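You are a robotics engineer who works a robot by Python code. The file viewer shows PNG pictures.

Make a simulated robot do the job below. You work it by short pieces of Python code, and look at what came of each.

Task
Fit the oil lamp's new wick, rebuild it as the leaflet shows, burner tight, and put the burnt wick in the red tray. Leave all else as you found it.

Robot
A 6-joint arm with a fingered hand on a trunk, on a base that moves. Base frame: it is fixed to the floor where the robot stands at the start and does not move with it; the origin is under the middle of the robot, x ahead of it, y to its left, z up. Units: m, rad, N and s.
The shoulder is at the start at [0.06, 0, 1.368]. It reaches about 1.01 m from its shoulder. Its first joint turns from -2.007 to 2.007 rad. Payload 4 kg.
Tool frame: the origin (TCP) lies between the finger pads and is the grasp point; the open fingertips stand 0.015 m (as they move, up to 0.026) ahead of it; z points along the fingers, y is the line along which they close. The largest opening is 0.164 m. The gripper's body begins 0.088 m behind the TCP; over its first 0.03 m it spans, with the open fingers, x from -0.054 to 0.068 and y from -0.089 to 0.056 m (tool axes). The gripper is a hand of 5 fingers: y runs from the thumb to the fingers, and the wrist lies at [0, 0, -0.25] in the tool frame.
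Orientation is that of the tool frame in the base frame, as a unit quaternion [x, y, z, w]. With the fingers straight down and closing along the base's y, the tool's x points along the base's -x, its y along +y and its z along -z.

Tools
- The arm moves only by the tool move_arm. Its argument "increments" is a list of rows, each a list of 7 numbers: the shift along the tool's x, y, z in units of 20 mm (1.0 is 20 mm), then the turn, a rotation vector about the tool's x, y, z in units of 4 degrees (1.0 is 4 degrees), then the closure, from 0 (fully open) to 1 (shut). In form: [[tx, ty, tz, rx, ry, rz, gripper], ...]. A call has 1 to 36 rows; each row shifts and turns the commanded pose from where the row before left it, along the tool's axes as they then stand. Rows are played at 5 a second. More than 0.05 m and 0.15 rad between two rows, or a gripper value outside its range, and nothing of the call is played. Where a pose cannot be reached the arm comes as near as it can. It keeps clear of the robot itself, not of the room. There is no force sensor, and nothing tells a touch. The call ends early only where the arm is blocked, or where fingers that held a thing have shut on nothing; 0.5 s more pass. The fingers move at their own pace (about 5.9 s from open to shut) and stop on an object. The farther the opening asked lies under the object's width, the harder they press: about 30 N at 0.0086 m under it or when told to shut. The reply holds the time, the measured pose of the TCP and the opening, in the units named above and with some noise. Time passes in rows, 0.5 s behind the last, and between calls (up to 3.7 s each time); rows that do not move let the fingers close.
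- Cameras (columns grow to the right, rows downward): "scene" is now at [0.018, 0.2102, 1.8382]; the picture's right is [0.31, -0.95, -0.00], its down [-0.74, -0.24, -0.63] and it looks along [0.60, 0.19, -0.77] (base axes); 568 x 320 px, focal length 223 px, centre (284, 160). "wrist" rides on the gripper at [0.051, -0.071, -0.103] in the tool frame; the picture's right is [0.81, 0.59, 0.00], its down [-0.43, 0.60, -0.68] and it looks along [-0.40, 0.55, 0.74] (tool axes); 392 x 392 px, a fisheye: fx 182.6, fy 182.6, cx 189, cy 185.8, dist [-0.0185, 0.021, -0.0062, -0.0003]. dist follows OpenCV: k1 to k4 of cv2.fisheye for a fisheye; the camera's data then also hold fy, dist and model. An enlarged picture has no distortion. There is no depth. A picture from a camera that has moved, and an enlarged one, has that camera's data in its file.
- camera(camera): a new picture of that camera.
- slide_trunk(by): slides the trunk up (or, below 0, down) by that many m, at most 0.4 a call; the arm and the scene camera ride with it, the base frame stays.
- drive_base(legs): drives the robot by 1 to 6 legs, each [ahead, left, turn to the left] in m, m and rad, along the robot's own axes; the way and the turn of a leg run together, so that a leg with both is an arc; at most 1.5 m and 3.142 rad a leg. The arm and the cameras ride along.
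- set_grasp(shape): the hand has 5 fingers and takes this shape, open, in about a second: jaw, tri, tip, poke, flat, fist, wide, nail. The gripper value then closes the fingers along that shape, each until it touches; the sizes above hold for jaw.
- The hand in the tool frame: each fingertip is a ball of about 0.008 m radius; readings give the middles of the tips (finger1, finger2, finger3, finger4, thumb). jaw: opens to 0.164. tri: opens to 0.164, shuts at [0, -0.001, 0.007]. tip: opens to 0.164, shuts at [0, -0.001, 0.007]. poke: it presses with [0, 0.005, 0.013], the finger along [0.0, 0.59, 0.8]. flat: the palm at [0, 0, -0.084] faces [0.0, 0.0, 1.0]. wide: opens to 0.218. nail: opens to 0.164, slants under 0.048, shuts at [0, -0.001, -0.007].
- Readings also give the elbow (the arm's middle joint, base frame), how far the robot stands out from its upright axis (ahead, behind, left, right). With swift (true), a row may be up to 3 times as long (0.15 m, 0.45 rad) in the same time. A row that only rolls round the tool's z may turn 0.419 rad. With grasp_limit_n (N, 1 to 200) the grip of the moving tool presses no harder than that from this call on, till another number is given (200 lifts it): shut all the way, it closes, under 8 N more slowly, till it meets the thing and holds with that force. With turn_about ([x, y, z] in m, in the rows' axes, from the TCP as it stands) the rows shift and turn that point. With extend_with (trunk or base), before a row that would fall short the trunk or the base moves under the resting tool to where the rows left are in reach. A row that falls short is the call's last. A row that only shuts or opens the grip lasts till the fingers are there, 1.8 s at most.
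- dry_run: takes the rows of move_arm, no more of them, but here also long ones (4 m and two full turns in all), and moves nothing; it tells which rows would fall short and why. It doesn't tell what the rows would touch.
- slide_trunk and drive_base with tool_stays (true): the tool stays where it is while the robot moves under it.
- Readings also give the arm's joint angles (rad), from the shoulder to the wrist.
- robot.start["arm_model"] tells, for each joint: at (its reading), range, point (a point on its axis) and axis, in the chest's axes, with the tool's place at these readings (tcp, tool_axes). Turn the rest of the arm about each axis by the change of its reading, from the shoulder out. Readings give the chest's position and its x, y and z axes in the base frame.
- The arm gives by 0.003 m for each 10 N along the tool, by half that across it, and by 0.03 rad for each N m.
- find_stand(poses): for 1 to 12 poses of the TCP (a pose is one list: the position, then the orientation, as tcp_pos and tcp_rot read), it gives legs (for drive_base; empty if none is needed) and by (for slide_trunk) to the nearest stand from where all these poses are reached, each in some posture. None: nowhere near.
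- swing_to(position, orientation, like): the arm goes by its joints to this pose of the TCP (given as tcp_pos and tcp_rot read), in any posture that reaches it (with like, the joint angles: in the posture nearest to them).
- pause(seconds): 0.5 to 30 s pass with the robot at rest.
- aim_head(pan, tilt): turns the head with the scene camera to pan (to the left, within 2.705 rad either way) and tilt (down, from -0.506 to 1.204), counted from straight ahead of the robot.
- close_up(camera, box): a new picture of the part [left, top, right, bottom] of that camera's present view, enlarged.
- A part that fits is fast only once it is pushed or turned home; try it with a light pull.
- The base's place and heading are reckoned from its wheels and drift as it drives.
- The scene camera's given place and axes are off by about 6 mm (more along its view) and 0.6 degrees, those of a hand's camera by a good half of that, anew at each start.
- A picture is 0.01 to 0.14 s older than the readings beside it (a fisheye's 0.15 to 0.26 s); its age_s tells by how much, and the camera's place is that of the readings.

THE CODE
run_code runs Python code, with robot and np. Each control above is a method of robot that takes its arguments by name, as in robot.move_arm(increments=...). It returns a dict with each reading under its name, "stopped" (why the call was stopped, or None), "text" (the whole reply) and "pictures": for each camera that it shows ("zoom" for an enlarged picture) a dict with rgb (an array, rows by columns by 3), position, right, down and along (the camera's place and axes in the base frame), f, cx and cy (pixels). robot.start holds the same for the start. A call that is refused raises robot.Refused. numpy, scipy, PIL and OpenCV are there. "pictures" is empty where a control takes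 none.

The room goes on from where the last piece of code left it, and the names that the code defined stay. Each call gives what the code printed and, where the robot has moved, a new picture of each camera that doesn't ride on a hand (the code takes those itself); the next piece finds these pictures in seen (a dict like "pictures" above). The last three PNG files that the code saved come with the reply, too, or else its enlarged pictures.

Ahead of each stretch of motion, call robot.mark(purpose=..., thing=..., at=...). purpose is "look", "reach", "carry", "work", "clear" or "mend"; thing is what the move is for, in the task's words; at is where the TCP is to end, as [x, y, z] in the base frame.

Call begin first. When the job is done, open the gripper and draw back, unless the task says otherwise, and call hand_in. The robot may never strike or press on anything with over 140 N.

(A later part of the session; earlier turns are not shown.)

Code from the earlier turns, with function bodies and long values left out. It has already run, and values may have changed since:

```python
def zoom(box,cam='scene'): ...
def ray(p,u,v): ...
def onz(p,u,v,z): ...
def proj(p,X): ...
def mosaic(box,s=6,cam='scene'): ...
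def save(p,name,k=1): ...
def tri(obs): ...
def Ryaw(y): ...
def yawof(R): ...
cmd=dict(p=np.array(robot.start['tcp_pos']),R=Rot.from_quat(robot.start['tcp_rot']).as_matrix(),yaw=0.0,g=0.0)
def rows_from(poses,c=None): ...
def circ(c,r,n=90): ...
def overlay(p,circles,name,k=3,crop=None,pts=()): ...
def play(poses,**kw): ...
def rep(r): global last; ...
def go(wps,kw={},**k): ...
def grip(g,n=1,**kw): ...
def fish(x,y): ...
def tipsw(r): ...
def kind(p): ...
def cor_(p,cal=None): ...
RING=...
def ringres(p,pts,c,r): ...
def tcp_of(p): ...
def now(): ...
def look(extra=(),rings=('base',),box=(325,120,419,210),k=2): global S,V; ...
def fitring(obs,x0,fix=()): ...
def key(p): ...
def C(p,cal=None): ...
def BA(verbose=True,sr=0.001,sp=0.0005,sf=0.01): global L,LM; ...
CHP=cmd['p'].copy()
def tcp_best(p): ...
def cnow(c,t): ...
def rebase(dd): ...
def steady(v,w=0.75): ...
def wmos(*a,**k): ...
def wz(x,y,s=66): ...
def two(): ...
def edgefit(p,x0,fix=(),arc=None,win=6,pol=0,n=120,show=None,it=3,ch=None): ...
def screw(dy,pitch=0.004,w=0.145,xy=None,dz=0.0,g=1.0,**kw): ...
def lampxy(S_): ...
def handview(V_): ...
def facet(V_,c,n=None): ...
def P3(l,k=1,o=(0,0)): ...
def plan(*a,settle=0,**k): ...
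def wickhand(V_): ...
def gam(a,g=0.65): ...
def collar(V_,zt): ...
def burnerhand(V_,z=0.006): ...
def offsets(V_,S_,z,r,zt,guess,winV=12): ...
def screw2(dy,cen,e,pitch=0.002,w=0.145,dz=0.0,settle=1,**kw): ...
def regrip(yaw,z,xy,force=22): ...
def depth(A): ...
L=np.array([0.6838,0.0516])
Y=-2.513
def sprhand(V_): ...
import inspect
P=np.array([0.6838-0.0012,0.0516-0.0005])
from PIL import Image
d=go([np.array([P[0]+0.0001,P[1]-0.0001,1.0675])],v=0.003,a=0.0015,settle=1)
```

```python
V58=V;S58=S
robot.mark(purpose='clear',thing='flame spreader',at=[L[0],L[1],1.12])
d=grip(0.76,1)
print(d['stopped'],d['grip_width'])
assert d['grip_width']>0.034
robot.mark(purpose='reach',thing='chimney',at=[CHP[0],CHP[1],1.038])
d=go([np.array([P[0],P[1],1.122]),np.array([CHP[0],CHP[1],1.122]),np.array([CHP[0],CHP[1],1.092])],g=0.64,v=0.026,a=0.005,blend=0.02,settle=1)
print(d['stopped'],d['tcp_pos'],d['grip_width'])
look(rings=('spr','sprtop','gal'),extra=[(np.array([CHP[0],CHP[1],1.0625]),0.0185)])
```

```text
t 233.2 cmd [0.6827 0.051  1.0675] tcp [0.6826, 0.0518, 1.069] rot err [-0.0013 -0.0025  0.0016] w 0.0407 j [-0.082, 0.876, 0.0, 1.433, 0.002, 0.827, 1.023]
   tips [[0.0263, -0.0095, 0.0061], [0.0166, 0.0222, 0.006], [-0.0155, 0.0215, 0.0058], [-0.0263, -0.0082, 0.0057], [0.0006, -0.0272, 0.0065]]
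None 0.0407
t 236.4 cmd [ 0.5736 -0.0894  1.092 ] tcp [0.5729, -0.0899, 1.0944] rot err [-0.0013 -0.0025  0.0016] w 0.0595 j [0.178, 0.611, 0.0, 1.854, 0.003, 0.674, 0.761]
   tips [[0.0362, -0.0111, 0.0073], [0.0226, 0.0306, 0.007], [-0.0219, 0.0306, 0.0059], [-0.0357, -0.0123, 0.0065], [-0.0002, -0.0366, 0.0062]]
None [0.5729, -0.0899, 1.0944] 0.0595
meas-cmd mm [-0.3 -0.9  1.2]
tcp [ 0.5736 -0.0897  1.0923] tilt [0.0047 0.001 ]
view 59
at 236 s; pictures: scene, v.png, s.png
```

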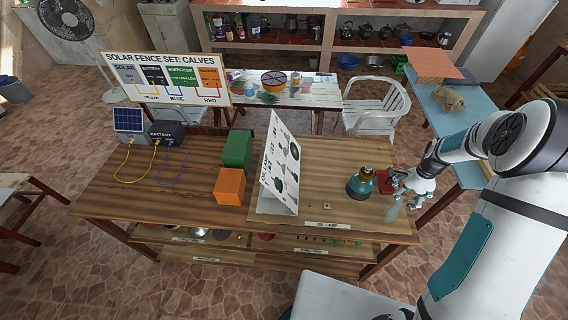

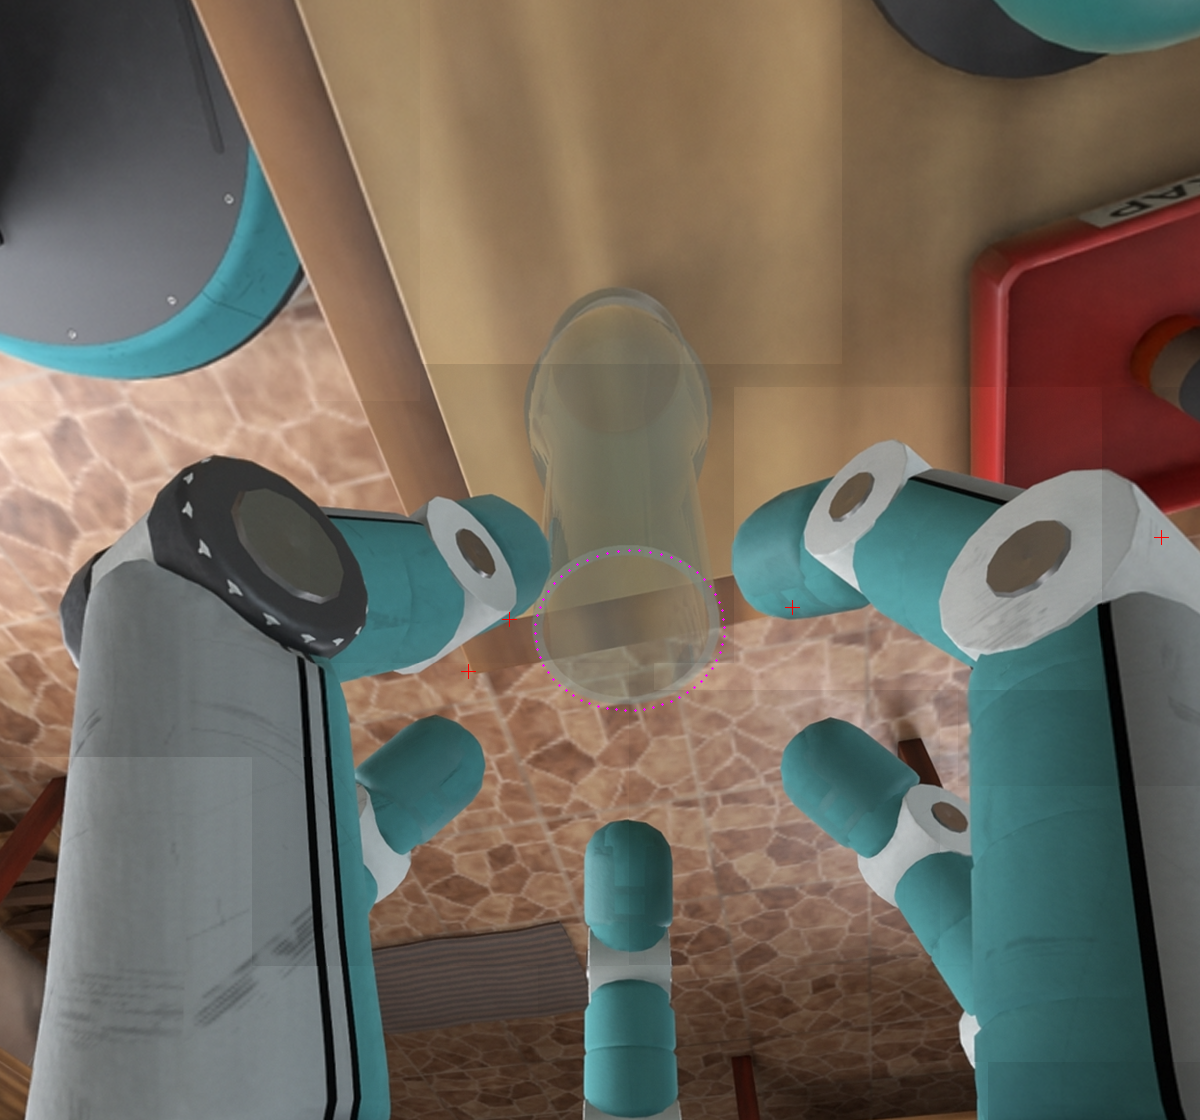

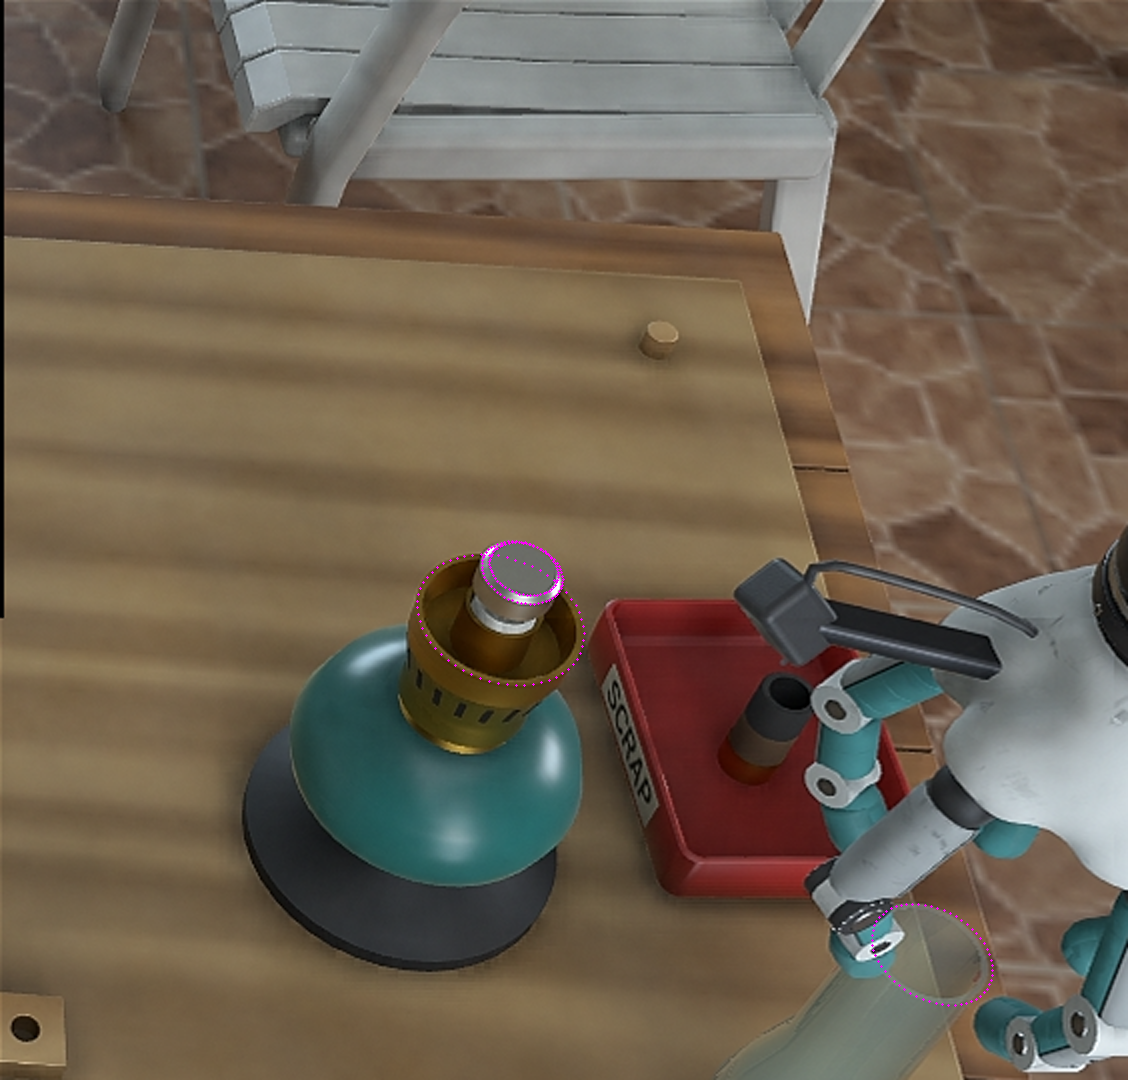

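```python
V59=V;S59=S
G=np.array([0.5730,-0.0887,1.037])
d=go([G],v=0.015,a=0.004,settle=0)
print(d['stopped'],d['tcp_pos'],d['grip_width'])
d=grip(1.0,1,grasp_limit_n=15)
print(d['stopped'],d['tcp_pos'],d['grip_width'])
look(rings=(),extra=[(np.array([0.5732,-0.0886,1.0625]),0.0185),(np.array([0.5732,-0.0886,0.893]),0.0237)],box=(355,150,449,240))
```

```text
t 238.1 cmd [ 0.573  -0.0887  1.037 ] tcp [0.5736, -0.0892, 1.0384] rot err [ 0.0006 -0.0019  0.0016] w 0.0594 j [0.175, 0.726, 0.0, 1.833, 0.003, 0.579, 0.764]
   tips [[0.0362, -0.0111, 0.0073], [0.0226, 0.0306, 0.007], [-0.0219, 0.0306, 0.0059], [-0.0357, -0.0123, 0.0065], [-0.0002, -0.0366, 0.0062]]
None [0.5736, -0.0892, 1.0384] 0.0594
t 240.1 cmd [ 0.573  -0.0887  1.037 ] tcp [0.5735, -0.089, 1.0387] rot err [ 0.0031 -0.0032  0.0016] w 0.0327 j [0.175, 0.726, 0.0, 1.834, 0.005, 0.578, 0.763]
   tips [[0.0241, -0.0089, 0.007], [0.0128, 0.0204, 0.007], [-0.0139, 0.0185, 0.0054], [-0.0235, -0.0062, 0.0064], [0.0003, -0.0237, 0.0068]]
None [0.5735, -0.089, 1.0387] 0.0327
meas-cmd mm [0.7 0.2 1.7]
tcp [ 0.5732 -0.0887  1.0375] tilt [0.0034 0.0033]
view 60
at 240 s; pictures: scene, v.png, s.png
```

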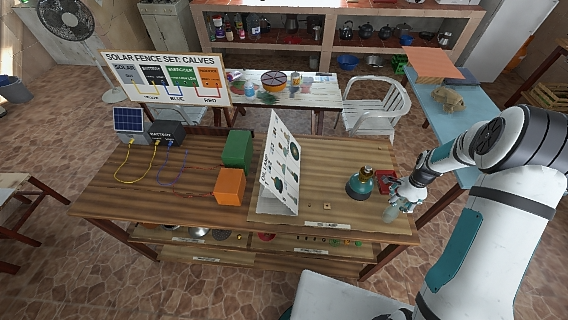

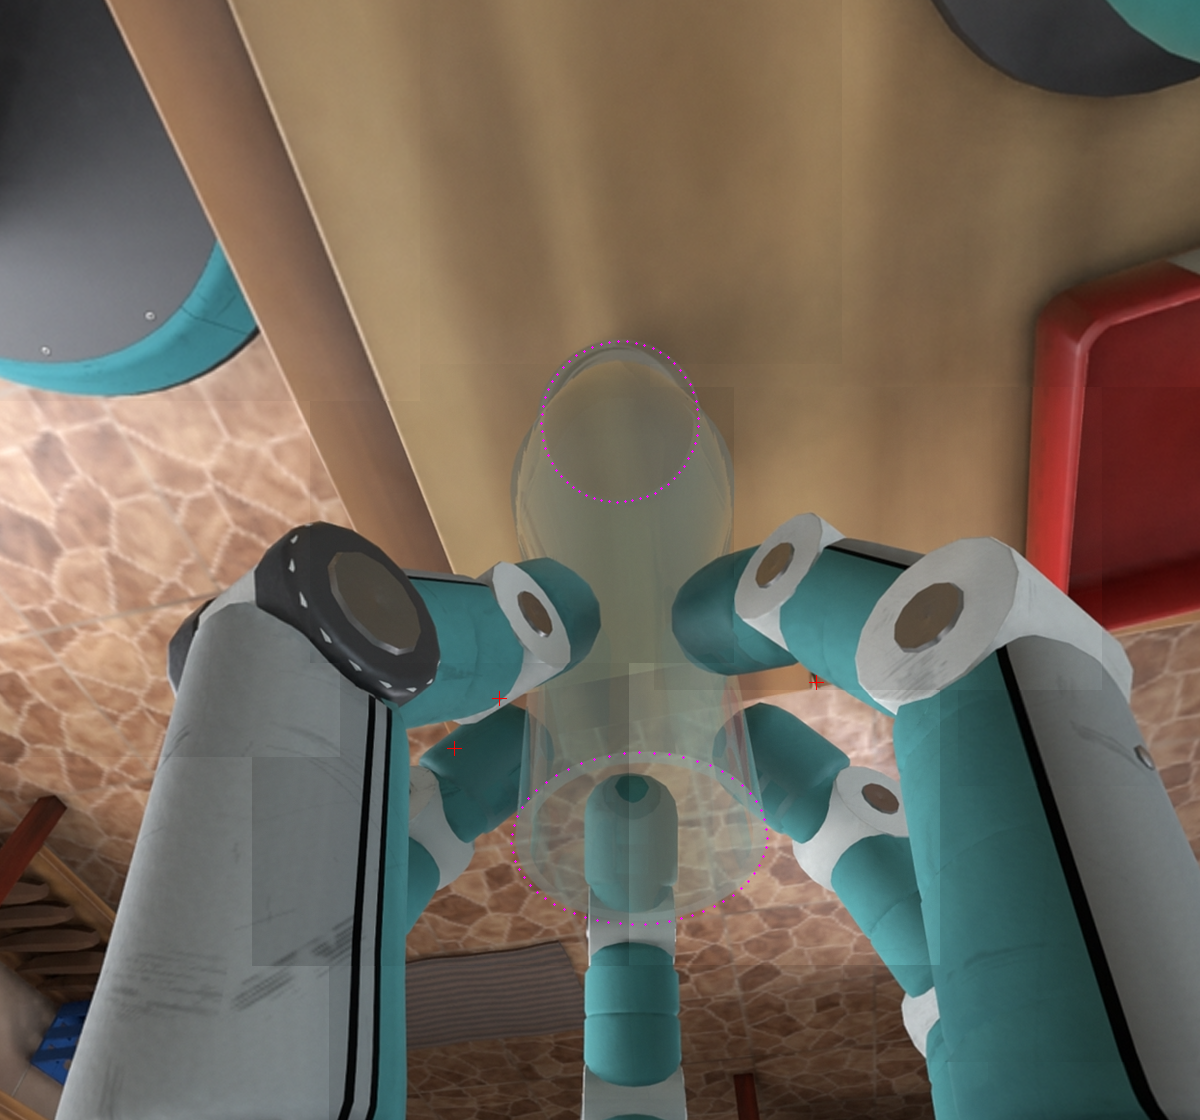

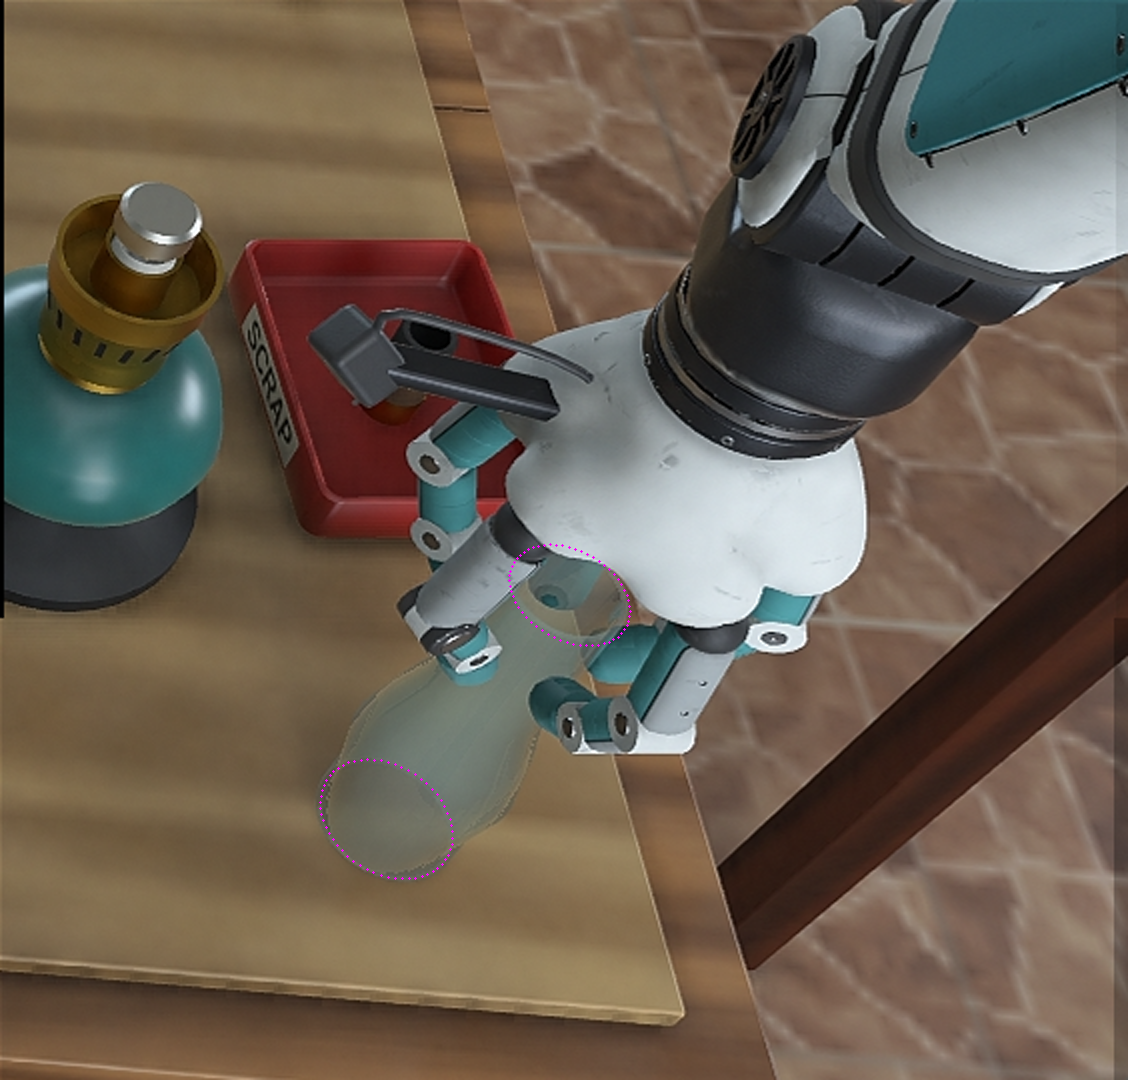

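```python
V60=V;S60=S
robot.mark(purpose='carry',thing='chimney',at=[L[0],L[1],1.174])
Q=np.array([0.6836,0.0517])
d=go([np.array([G[0],G[1],1.14]),np.array([0.612,-0.039,1.256]),np.array([Q[0],Q[1],1.256]),np.array([Q[0],Q[1],1.230])],v=0.024,a=0.004,blend=0.025,settle=2)
print(d['stopped'],d['tcp_pos'],d['grip_width'])
z=cmd['p'][2]
look(rings=('gal','sprtop'),extra=[(np.array([L[0],L[1],z+0.0255]),0.0185),(np.array([L[0],L[1],z-0.144]),0.0237)])
```

```text
t 244.8 cmd [0.6836 0.0517 1.23  ] tcp [0.6839, 0.0528, 1.2313] rot err [-0.0013 -0.0025  0.0016] w 0.0332 j [-0.082, 0.644, 0.0, 1.386, 0.0, 1.107, 1.025]
   tips [[0.0241, -0.0089, 0.007], [0.0135, 0.0186, 0.0066], [-0.0131, 0.018, 0.0068], [-0.0217, -0.0065, 0.0062], [0.0003, -0.0237, 0.0068]]
None [0.6839, 0.0528, 1.2313] 0.0332
meas-cmd mm [0.6 1.1 1.1]
tcp [0.6838 0.052  1.2303] tilt [0.002  0.0023]
view 61
at 245 s; pictures: scene, v.png, s.png
```

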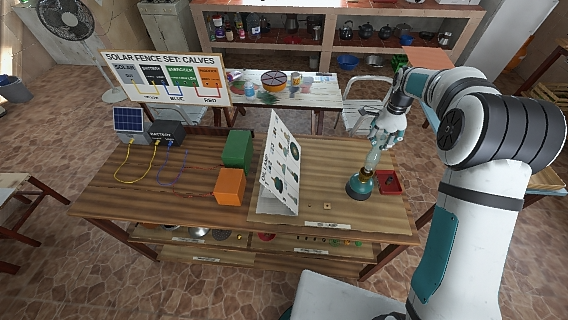

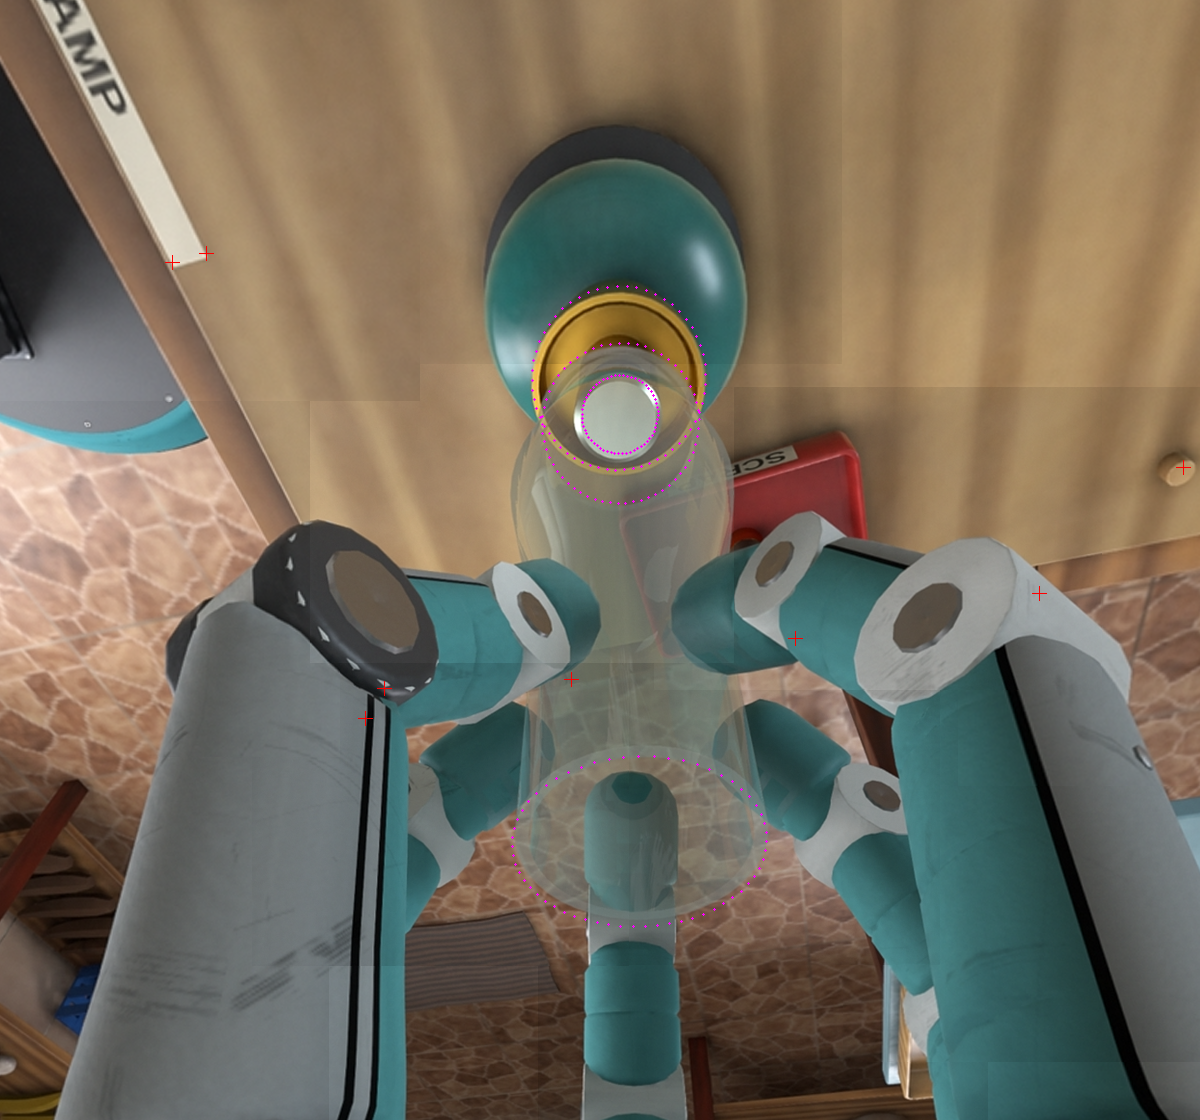

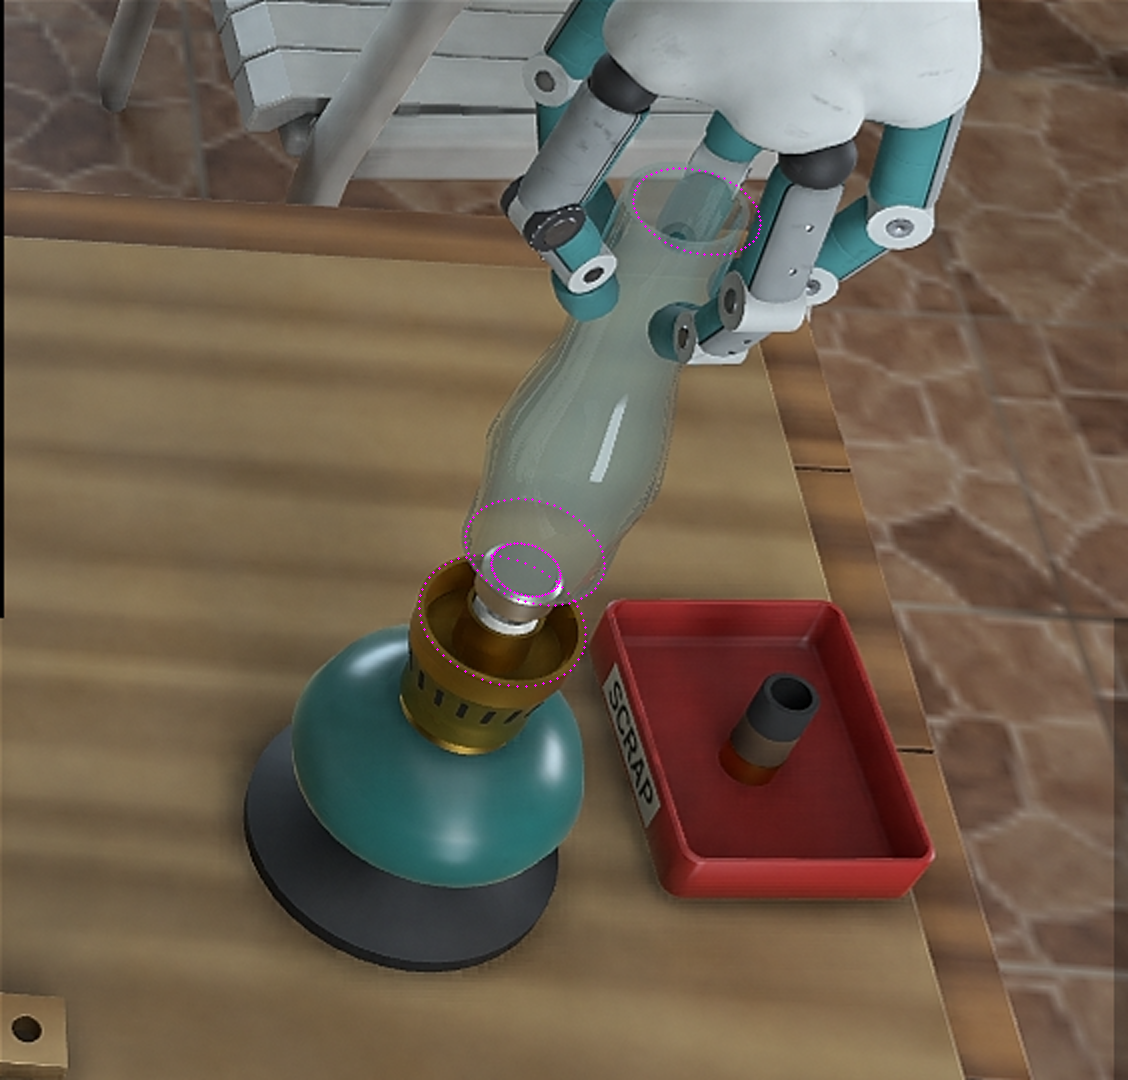

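```python
V61=V;S61=S
Q=np.array([0.6831,0.0512])
d=go([np.array([Q[0],Q[1],1.192])],v=0.009,a=0.003,settle=2)
print(d['stopped'],d['tcp_pos'],d['grip_width'])
z=cmd['p'][2]
look(rings=())
Image.fromarray(V['rgb'][280:580,470:770]).resize((1200,1200),Image.BICUBIC).save('z.png')
Image.fromarray(S['rgb'][220:380,170:330]).resize((1120,1120),Image.BICUBIC).save('z2.png')
```

```text
t 246.7 cmd [0.6831 0.0512 1.192 ] tcp [0.6828, 0.0524, 1.1929] rot err [-0.0013 -0.0025  0.0016] w 0.0332 j [-0.082, 0.684, 0.0, 1.419, 0.0, 1.033, 1.023]
   tips [[0.0241, -0.0089, 0.007], [0.0135, 0.0186, 0.0066], [-0.0133, 0.0169, 0.0055], [-0.0217, -0.0065, 0.0062], [0.0003, -0.0237, 0.0068]]
None [0.6828, 0.0524, 1.1929] 0.0332
meas-cmd mm [-0.1  0.8  1.3]
tcp [0.6831 0.0514 1.1924] tilt [0.003  0.0014]
view 62
at 247 s; pictures: scene, s.png, z.png, z2.png
```

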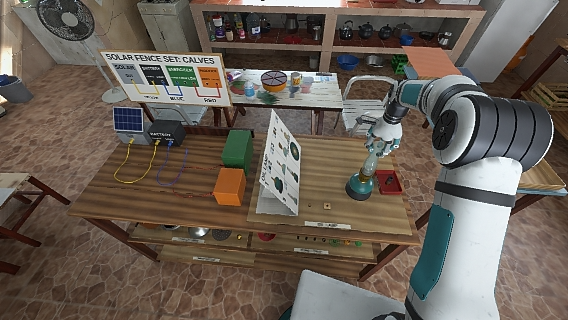

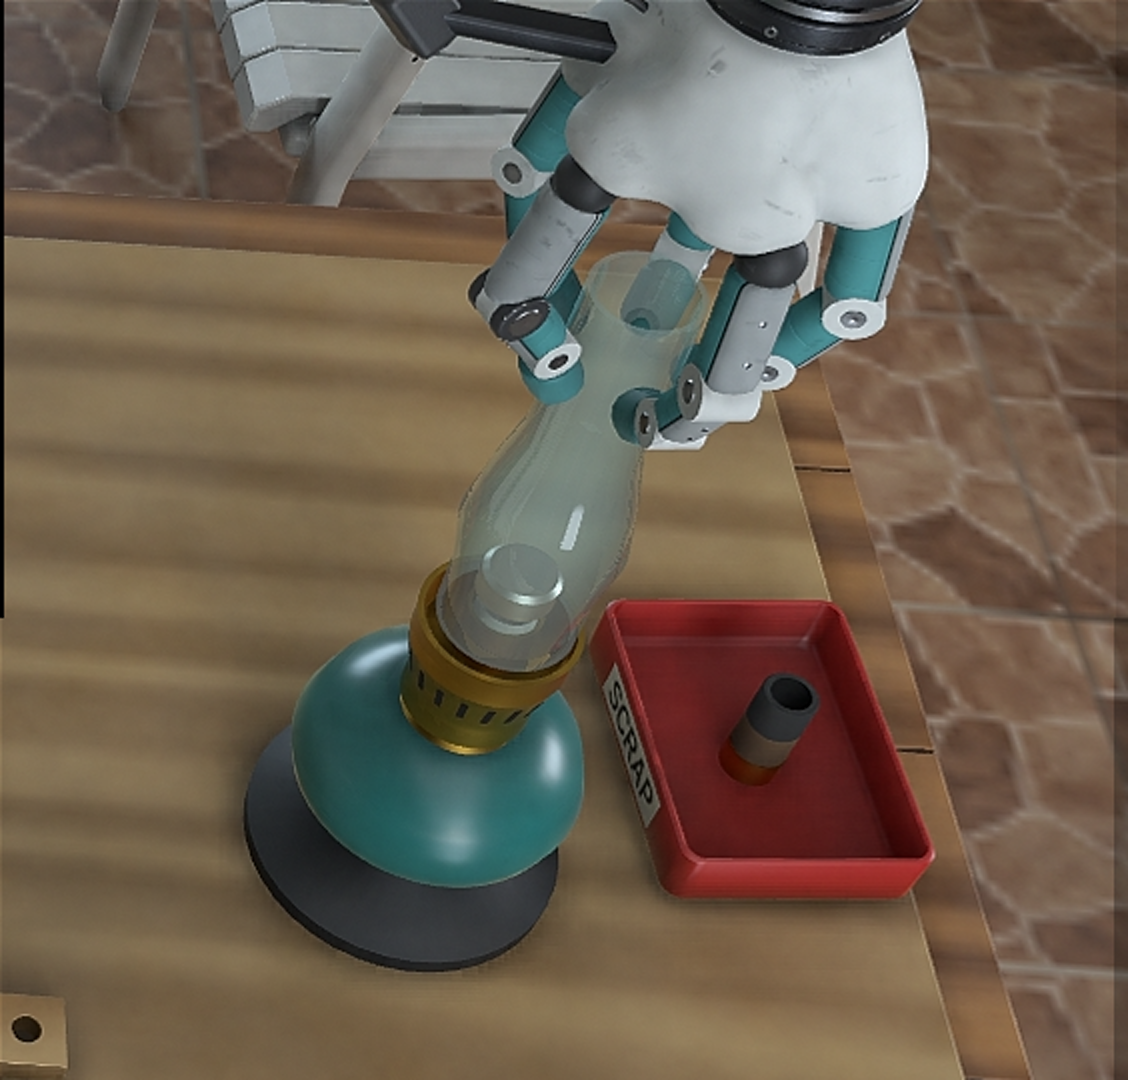

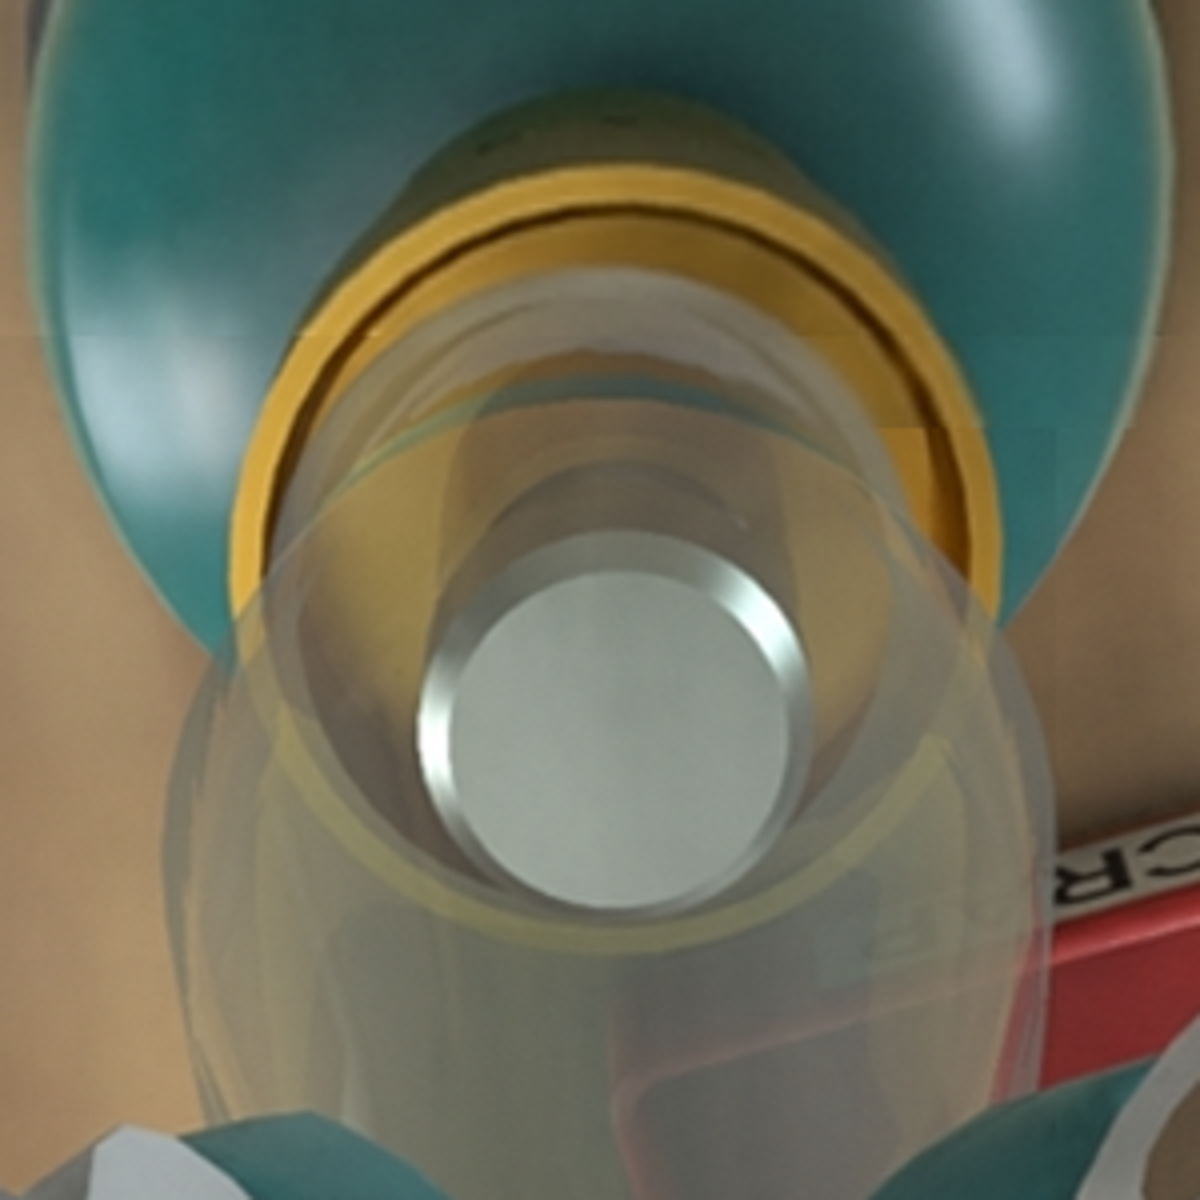

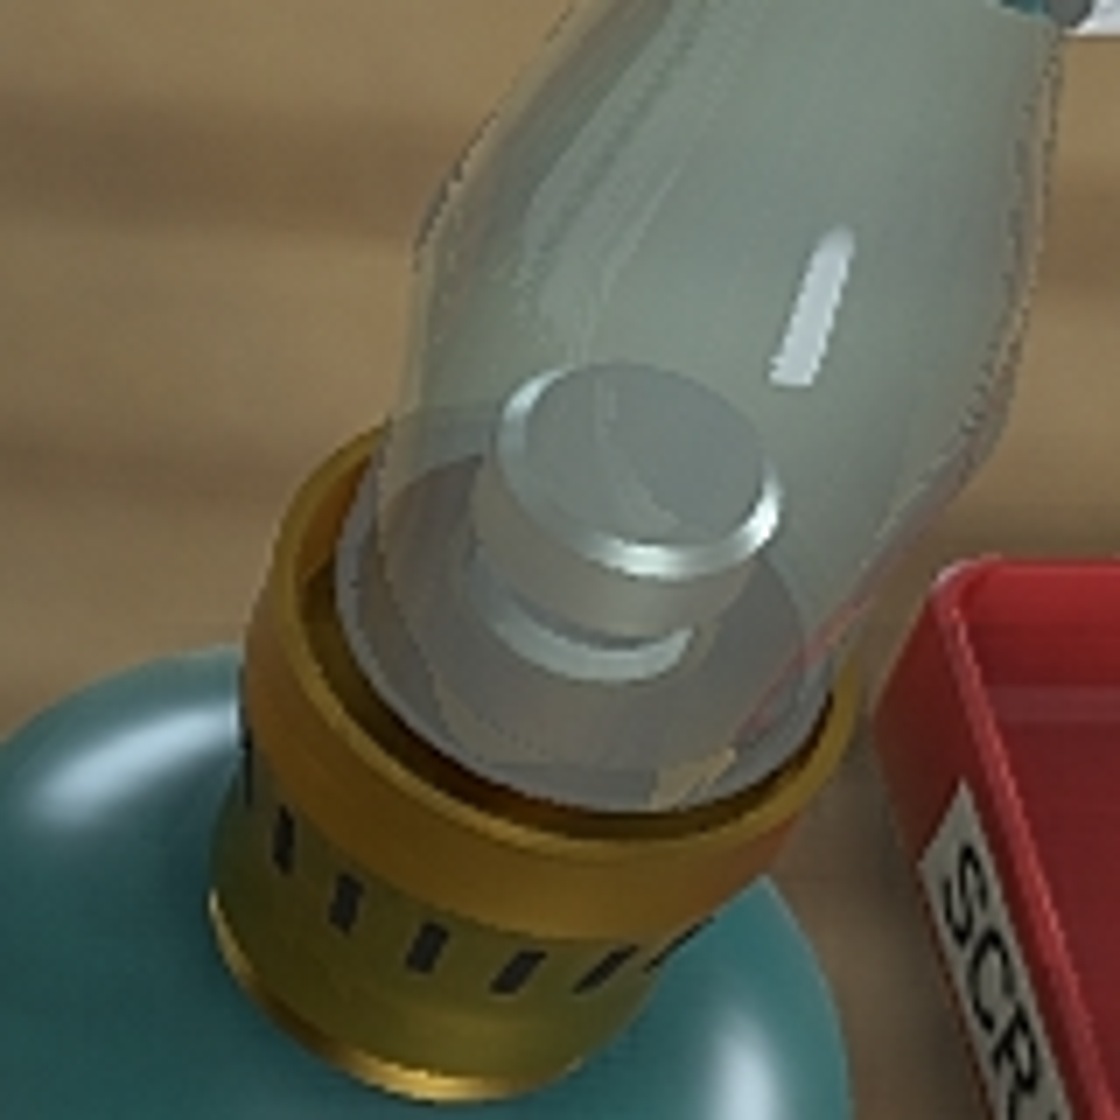

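```python
V62=V;S62=S
Q=np.array([0.6831+0.0015,0.0512+0.0010])
d=go([np.array([Q[0],Q[1],1.1900]),np.array([Q[0],Q[1],1.1815])],v=0.0025,a=0.0015,blend=0.0005,settle=1)
print(d['stopped'],d['tcp_pos'],d['grip_width'])
if d['stopped'] is None and d['tcp_pos'][2]-1.1815<0.0032:
    robot.mark(purpose='work',thing='chimney',at=[Q[0],Q[1],1.172])
    d=go([np.array([Q[0]-0.0005,Q[1]-0.0008,1.1720])],v=0.0025,a=0.0015,settle=1)
    print(d['stopped'],d['tcp_pos'],d['grip_width'])
look(rings=('chim','gal'))
Image.fromarray(V['rgb'][280:580,470:770]).resize((1200,1200),Image.BICUBIC).save('z.png')
```

```text
t 248.3 cmd [0.6846 0.0522 1.1815] tcp [0.6847, 0.0524, 1.181] rot err [-0.0013 -0.0025  0.0016] w 0.0332 j [-0.082, 0.703, 0.0, 1.417, 0.0, 1.016, 1.023]
   tips [[0.0241, -0.0089, 0.007], [0.0135, 0.0186, 0.0066], [-0.0133, 0.0169, 0.0055], [-0.0217, -0.0065, 0.0062], [0.0003, -0.0237, 0.0068]]
None [0.6847, 0.0524, 1.181] 0.0332
t 249.6 cmd [0.6841 0.0514 1.172 ] tcp [0.6834, 0.0528, 1.1756] rot err [ 0.0012 -0.0038  0.0016] w 0.0336 j [-0.08, 0.714, 0.0, 1.421, 0.002, 1.002, 1.021]
   tips [[0.0241, -0.0089, 0.007], [0.0135, 0.0198, 0.0069], [-0.0136, 0.0178, 0.0064], [-0.0217, -0.0065, 0.0062], [0.0003, -0.0237, 0.0068]]
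None [0.6834, 0.0528, 1.1756] 0.0336
meas-cmd mm [-0.   1.   3.1]
tcp [0.6841 0.0524 1.1751] tilt [0.0044 0.0006]
view 63
at 250 s; pictures: scene, v.png, s.png, z.png
```

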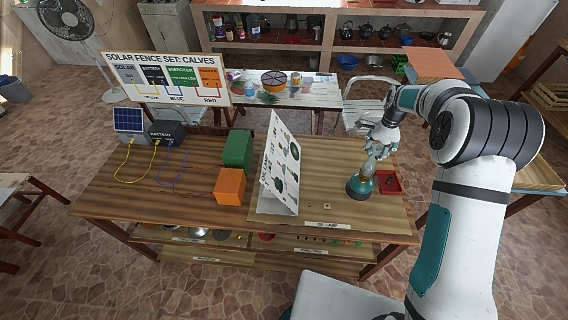

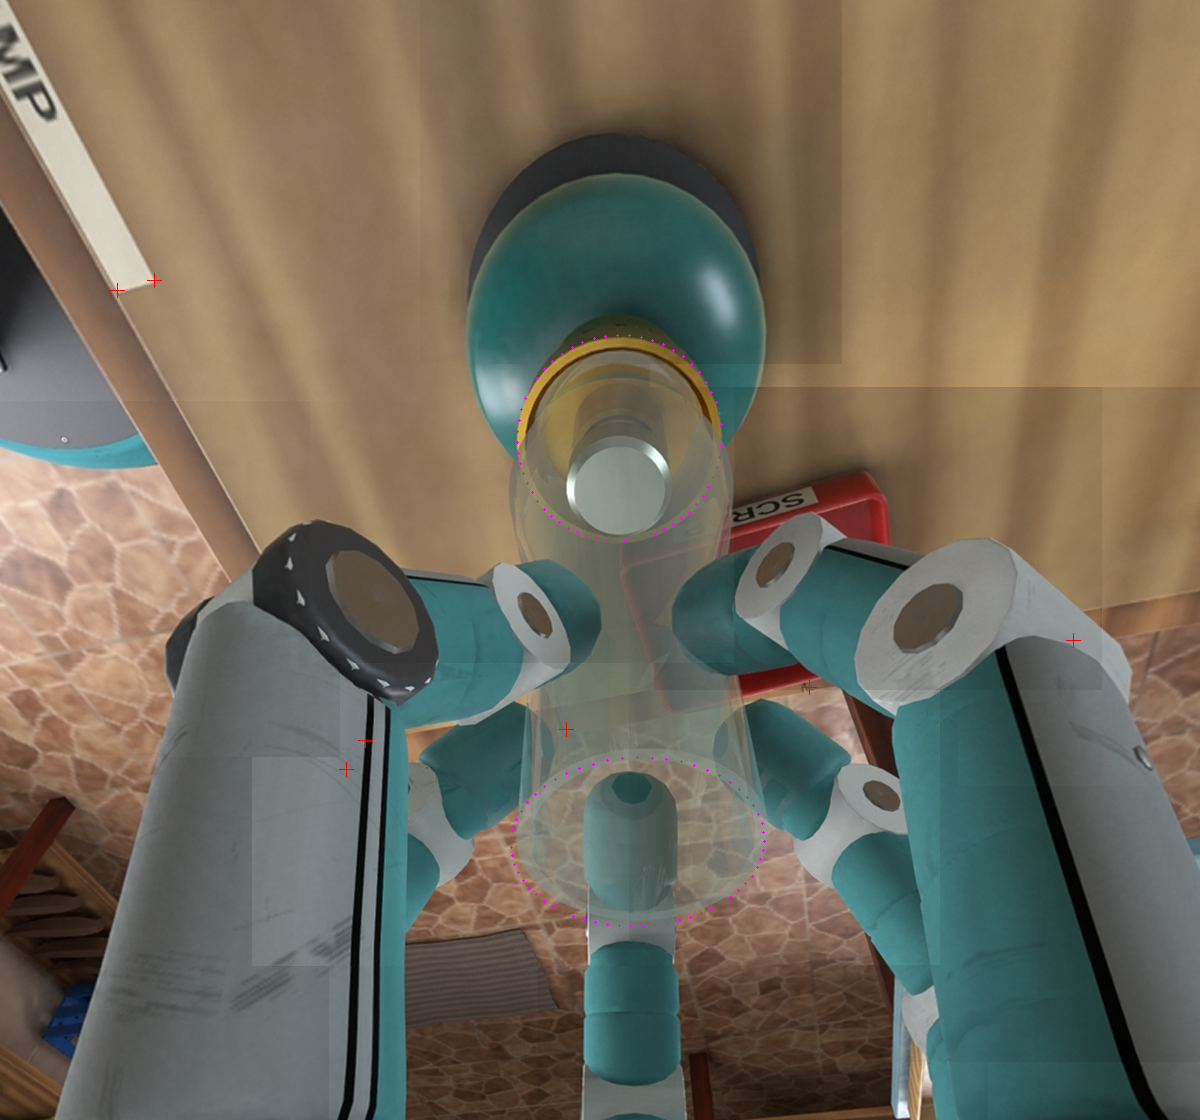

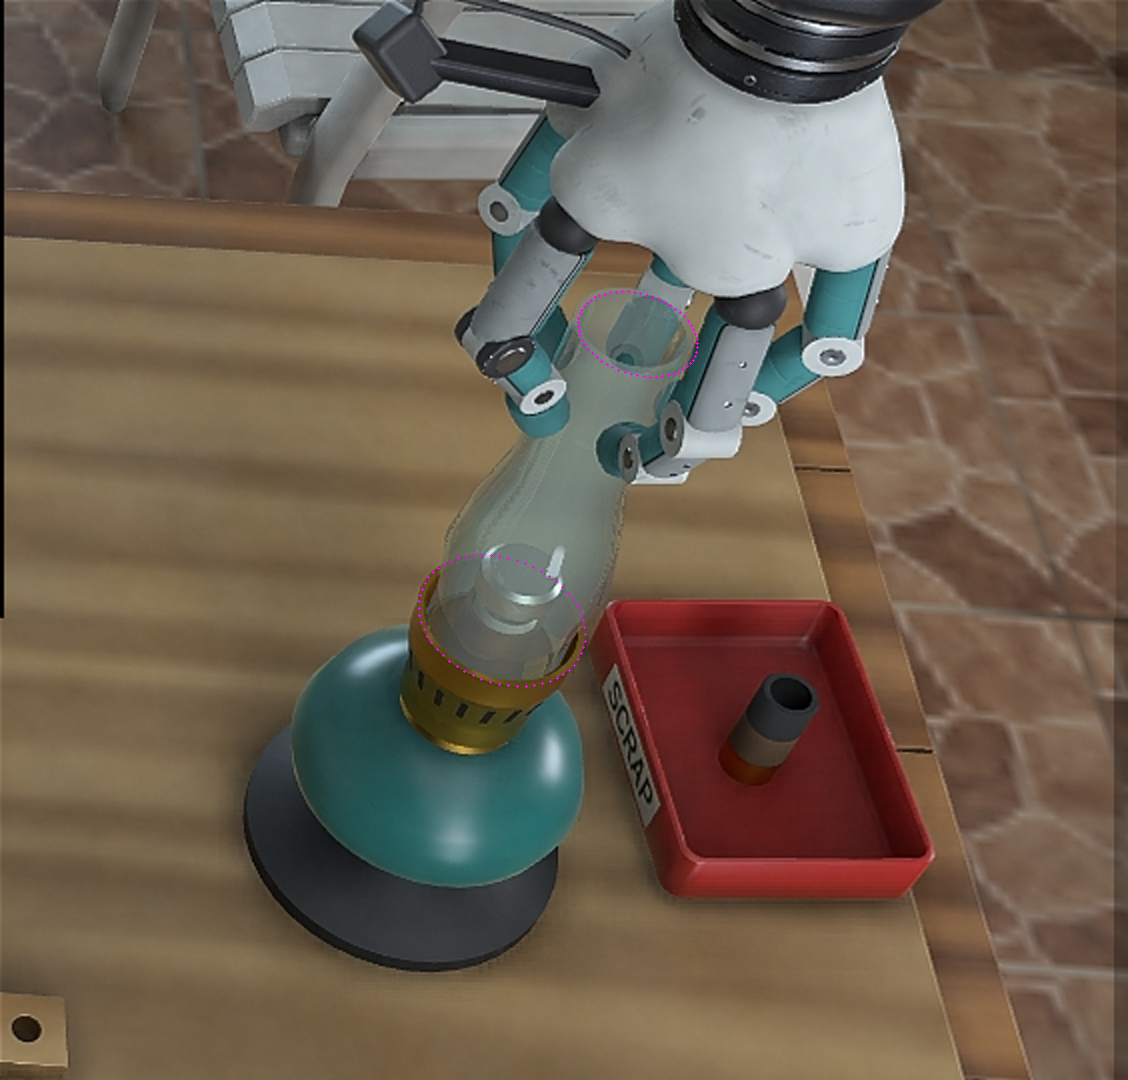

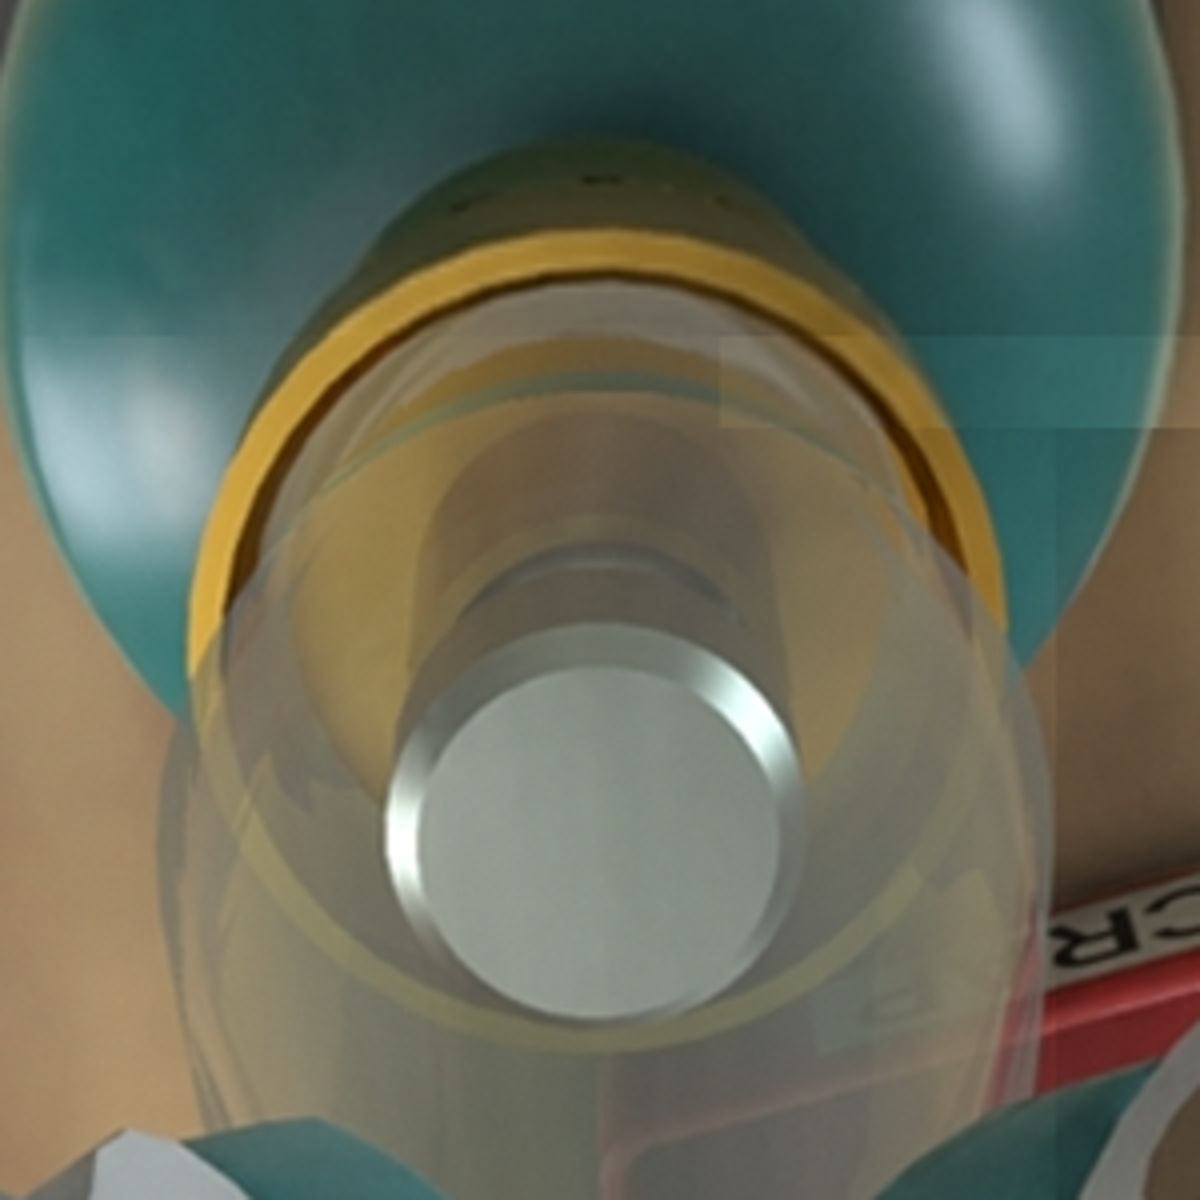

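```python
V63=V;S63=S
END=np.array([0.58,-0.08,1.275])
robot.mark(purpose='clear',thing='chimney',at=list(END))
d=grip(0.62,1)
print(d['stopped'],d['grip_width'])
assert d['grip_width']>0.055
p=cmd['p'].copy()
d=go([np.array([p[0],p[1],1.265]),END],v=0.024,a=0.005,blend=0.02,settle=1)
print(d['stopped'],d['tcp_pos'],d['grip_width'])
look(rings=('chim','gal','sprtop','base'))
Image.fromarray(S['rgb']).resize((1128,1080),Image.BICUBIC).save('z.png')
```

```text
t 251.0 cmd [0.6841 0.0514 1.172 ] tcp [0.6844, 0.0501, 1.1736] rot err [-0.0013 -0.0025  0.0016] w 0.0631 j [-0.08, 0.716, 0.0, 1.422, 0.0, 0.998, 1.021]
   tips [[0.0372, -0.0119, 0.0068], [0.0234, 0.031, 0.0065], [-0.0223, 0.031, 0.0054], [-0.0369, -0.0122, 0.0066], [0.0002, -0.0388, 0.0054]]
None 0.0631
t 254.4 cmd [ 0.58  -0.08   1.275] tcp [0.5804, -0.0809, 1.276] rot err [ 0.0012 -0.0038  0.0016] w 0.0633 j [0.157, 0.33, 0.0, 1.747, 0.002, 1.059, 0.784]
   tips [[0.0372, -0.0119, 0.0068], [0.0233, 0.0321, 0.0069], [-0.023, 0.0325, 0.006], [-0.0374, -0.0121, 0.0073], [0.0004, -0.0403, 0.006]]
None [0.5804, -0.0809, 1.276] 0.0633
meas-cmd mm [ 0.6 -0.   1.5]
tcp [ 0.5802 -0.08    1.2754] tilt [0.0039 0.0001]
view 64
at 254 s; pictures: scene, v.png, s.png, z.png
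```

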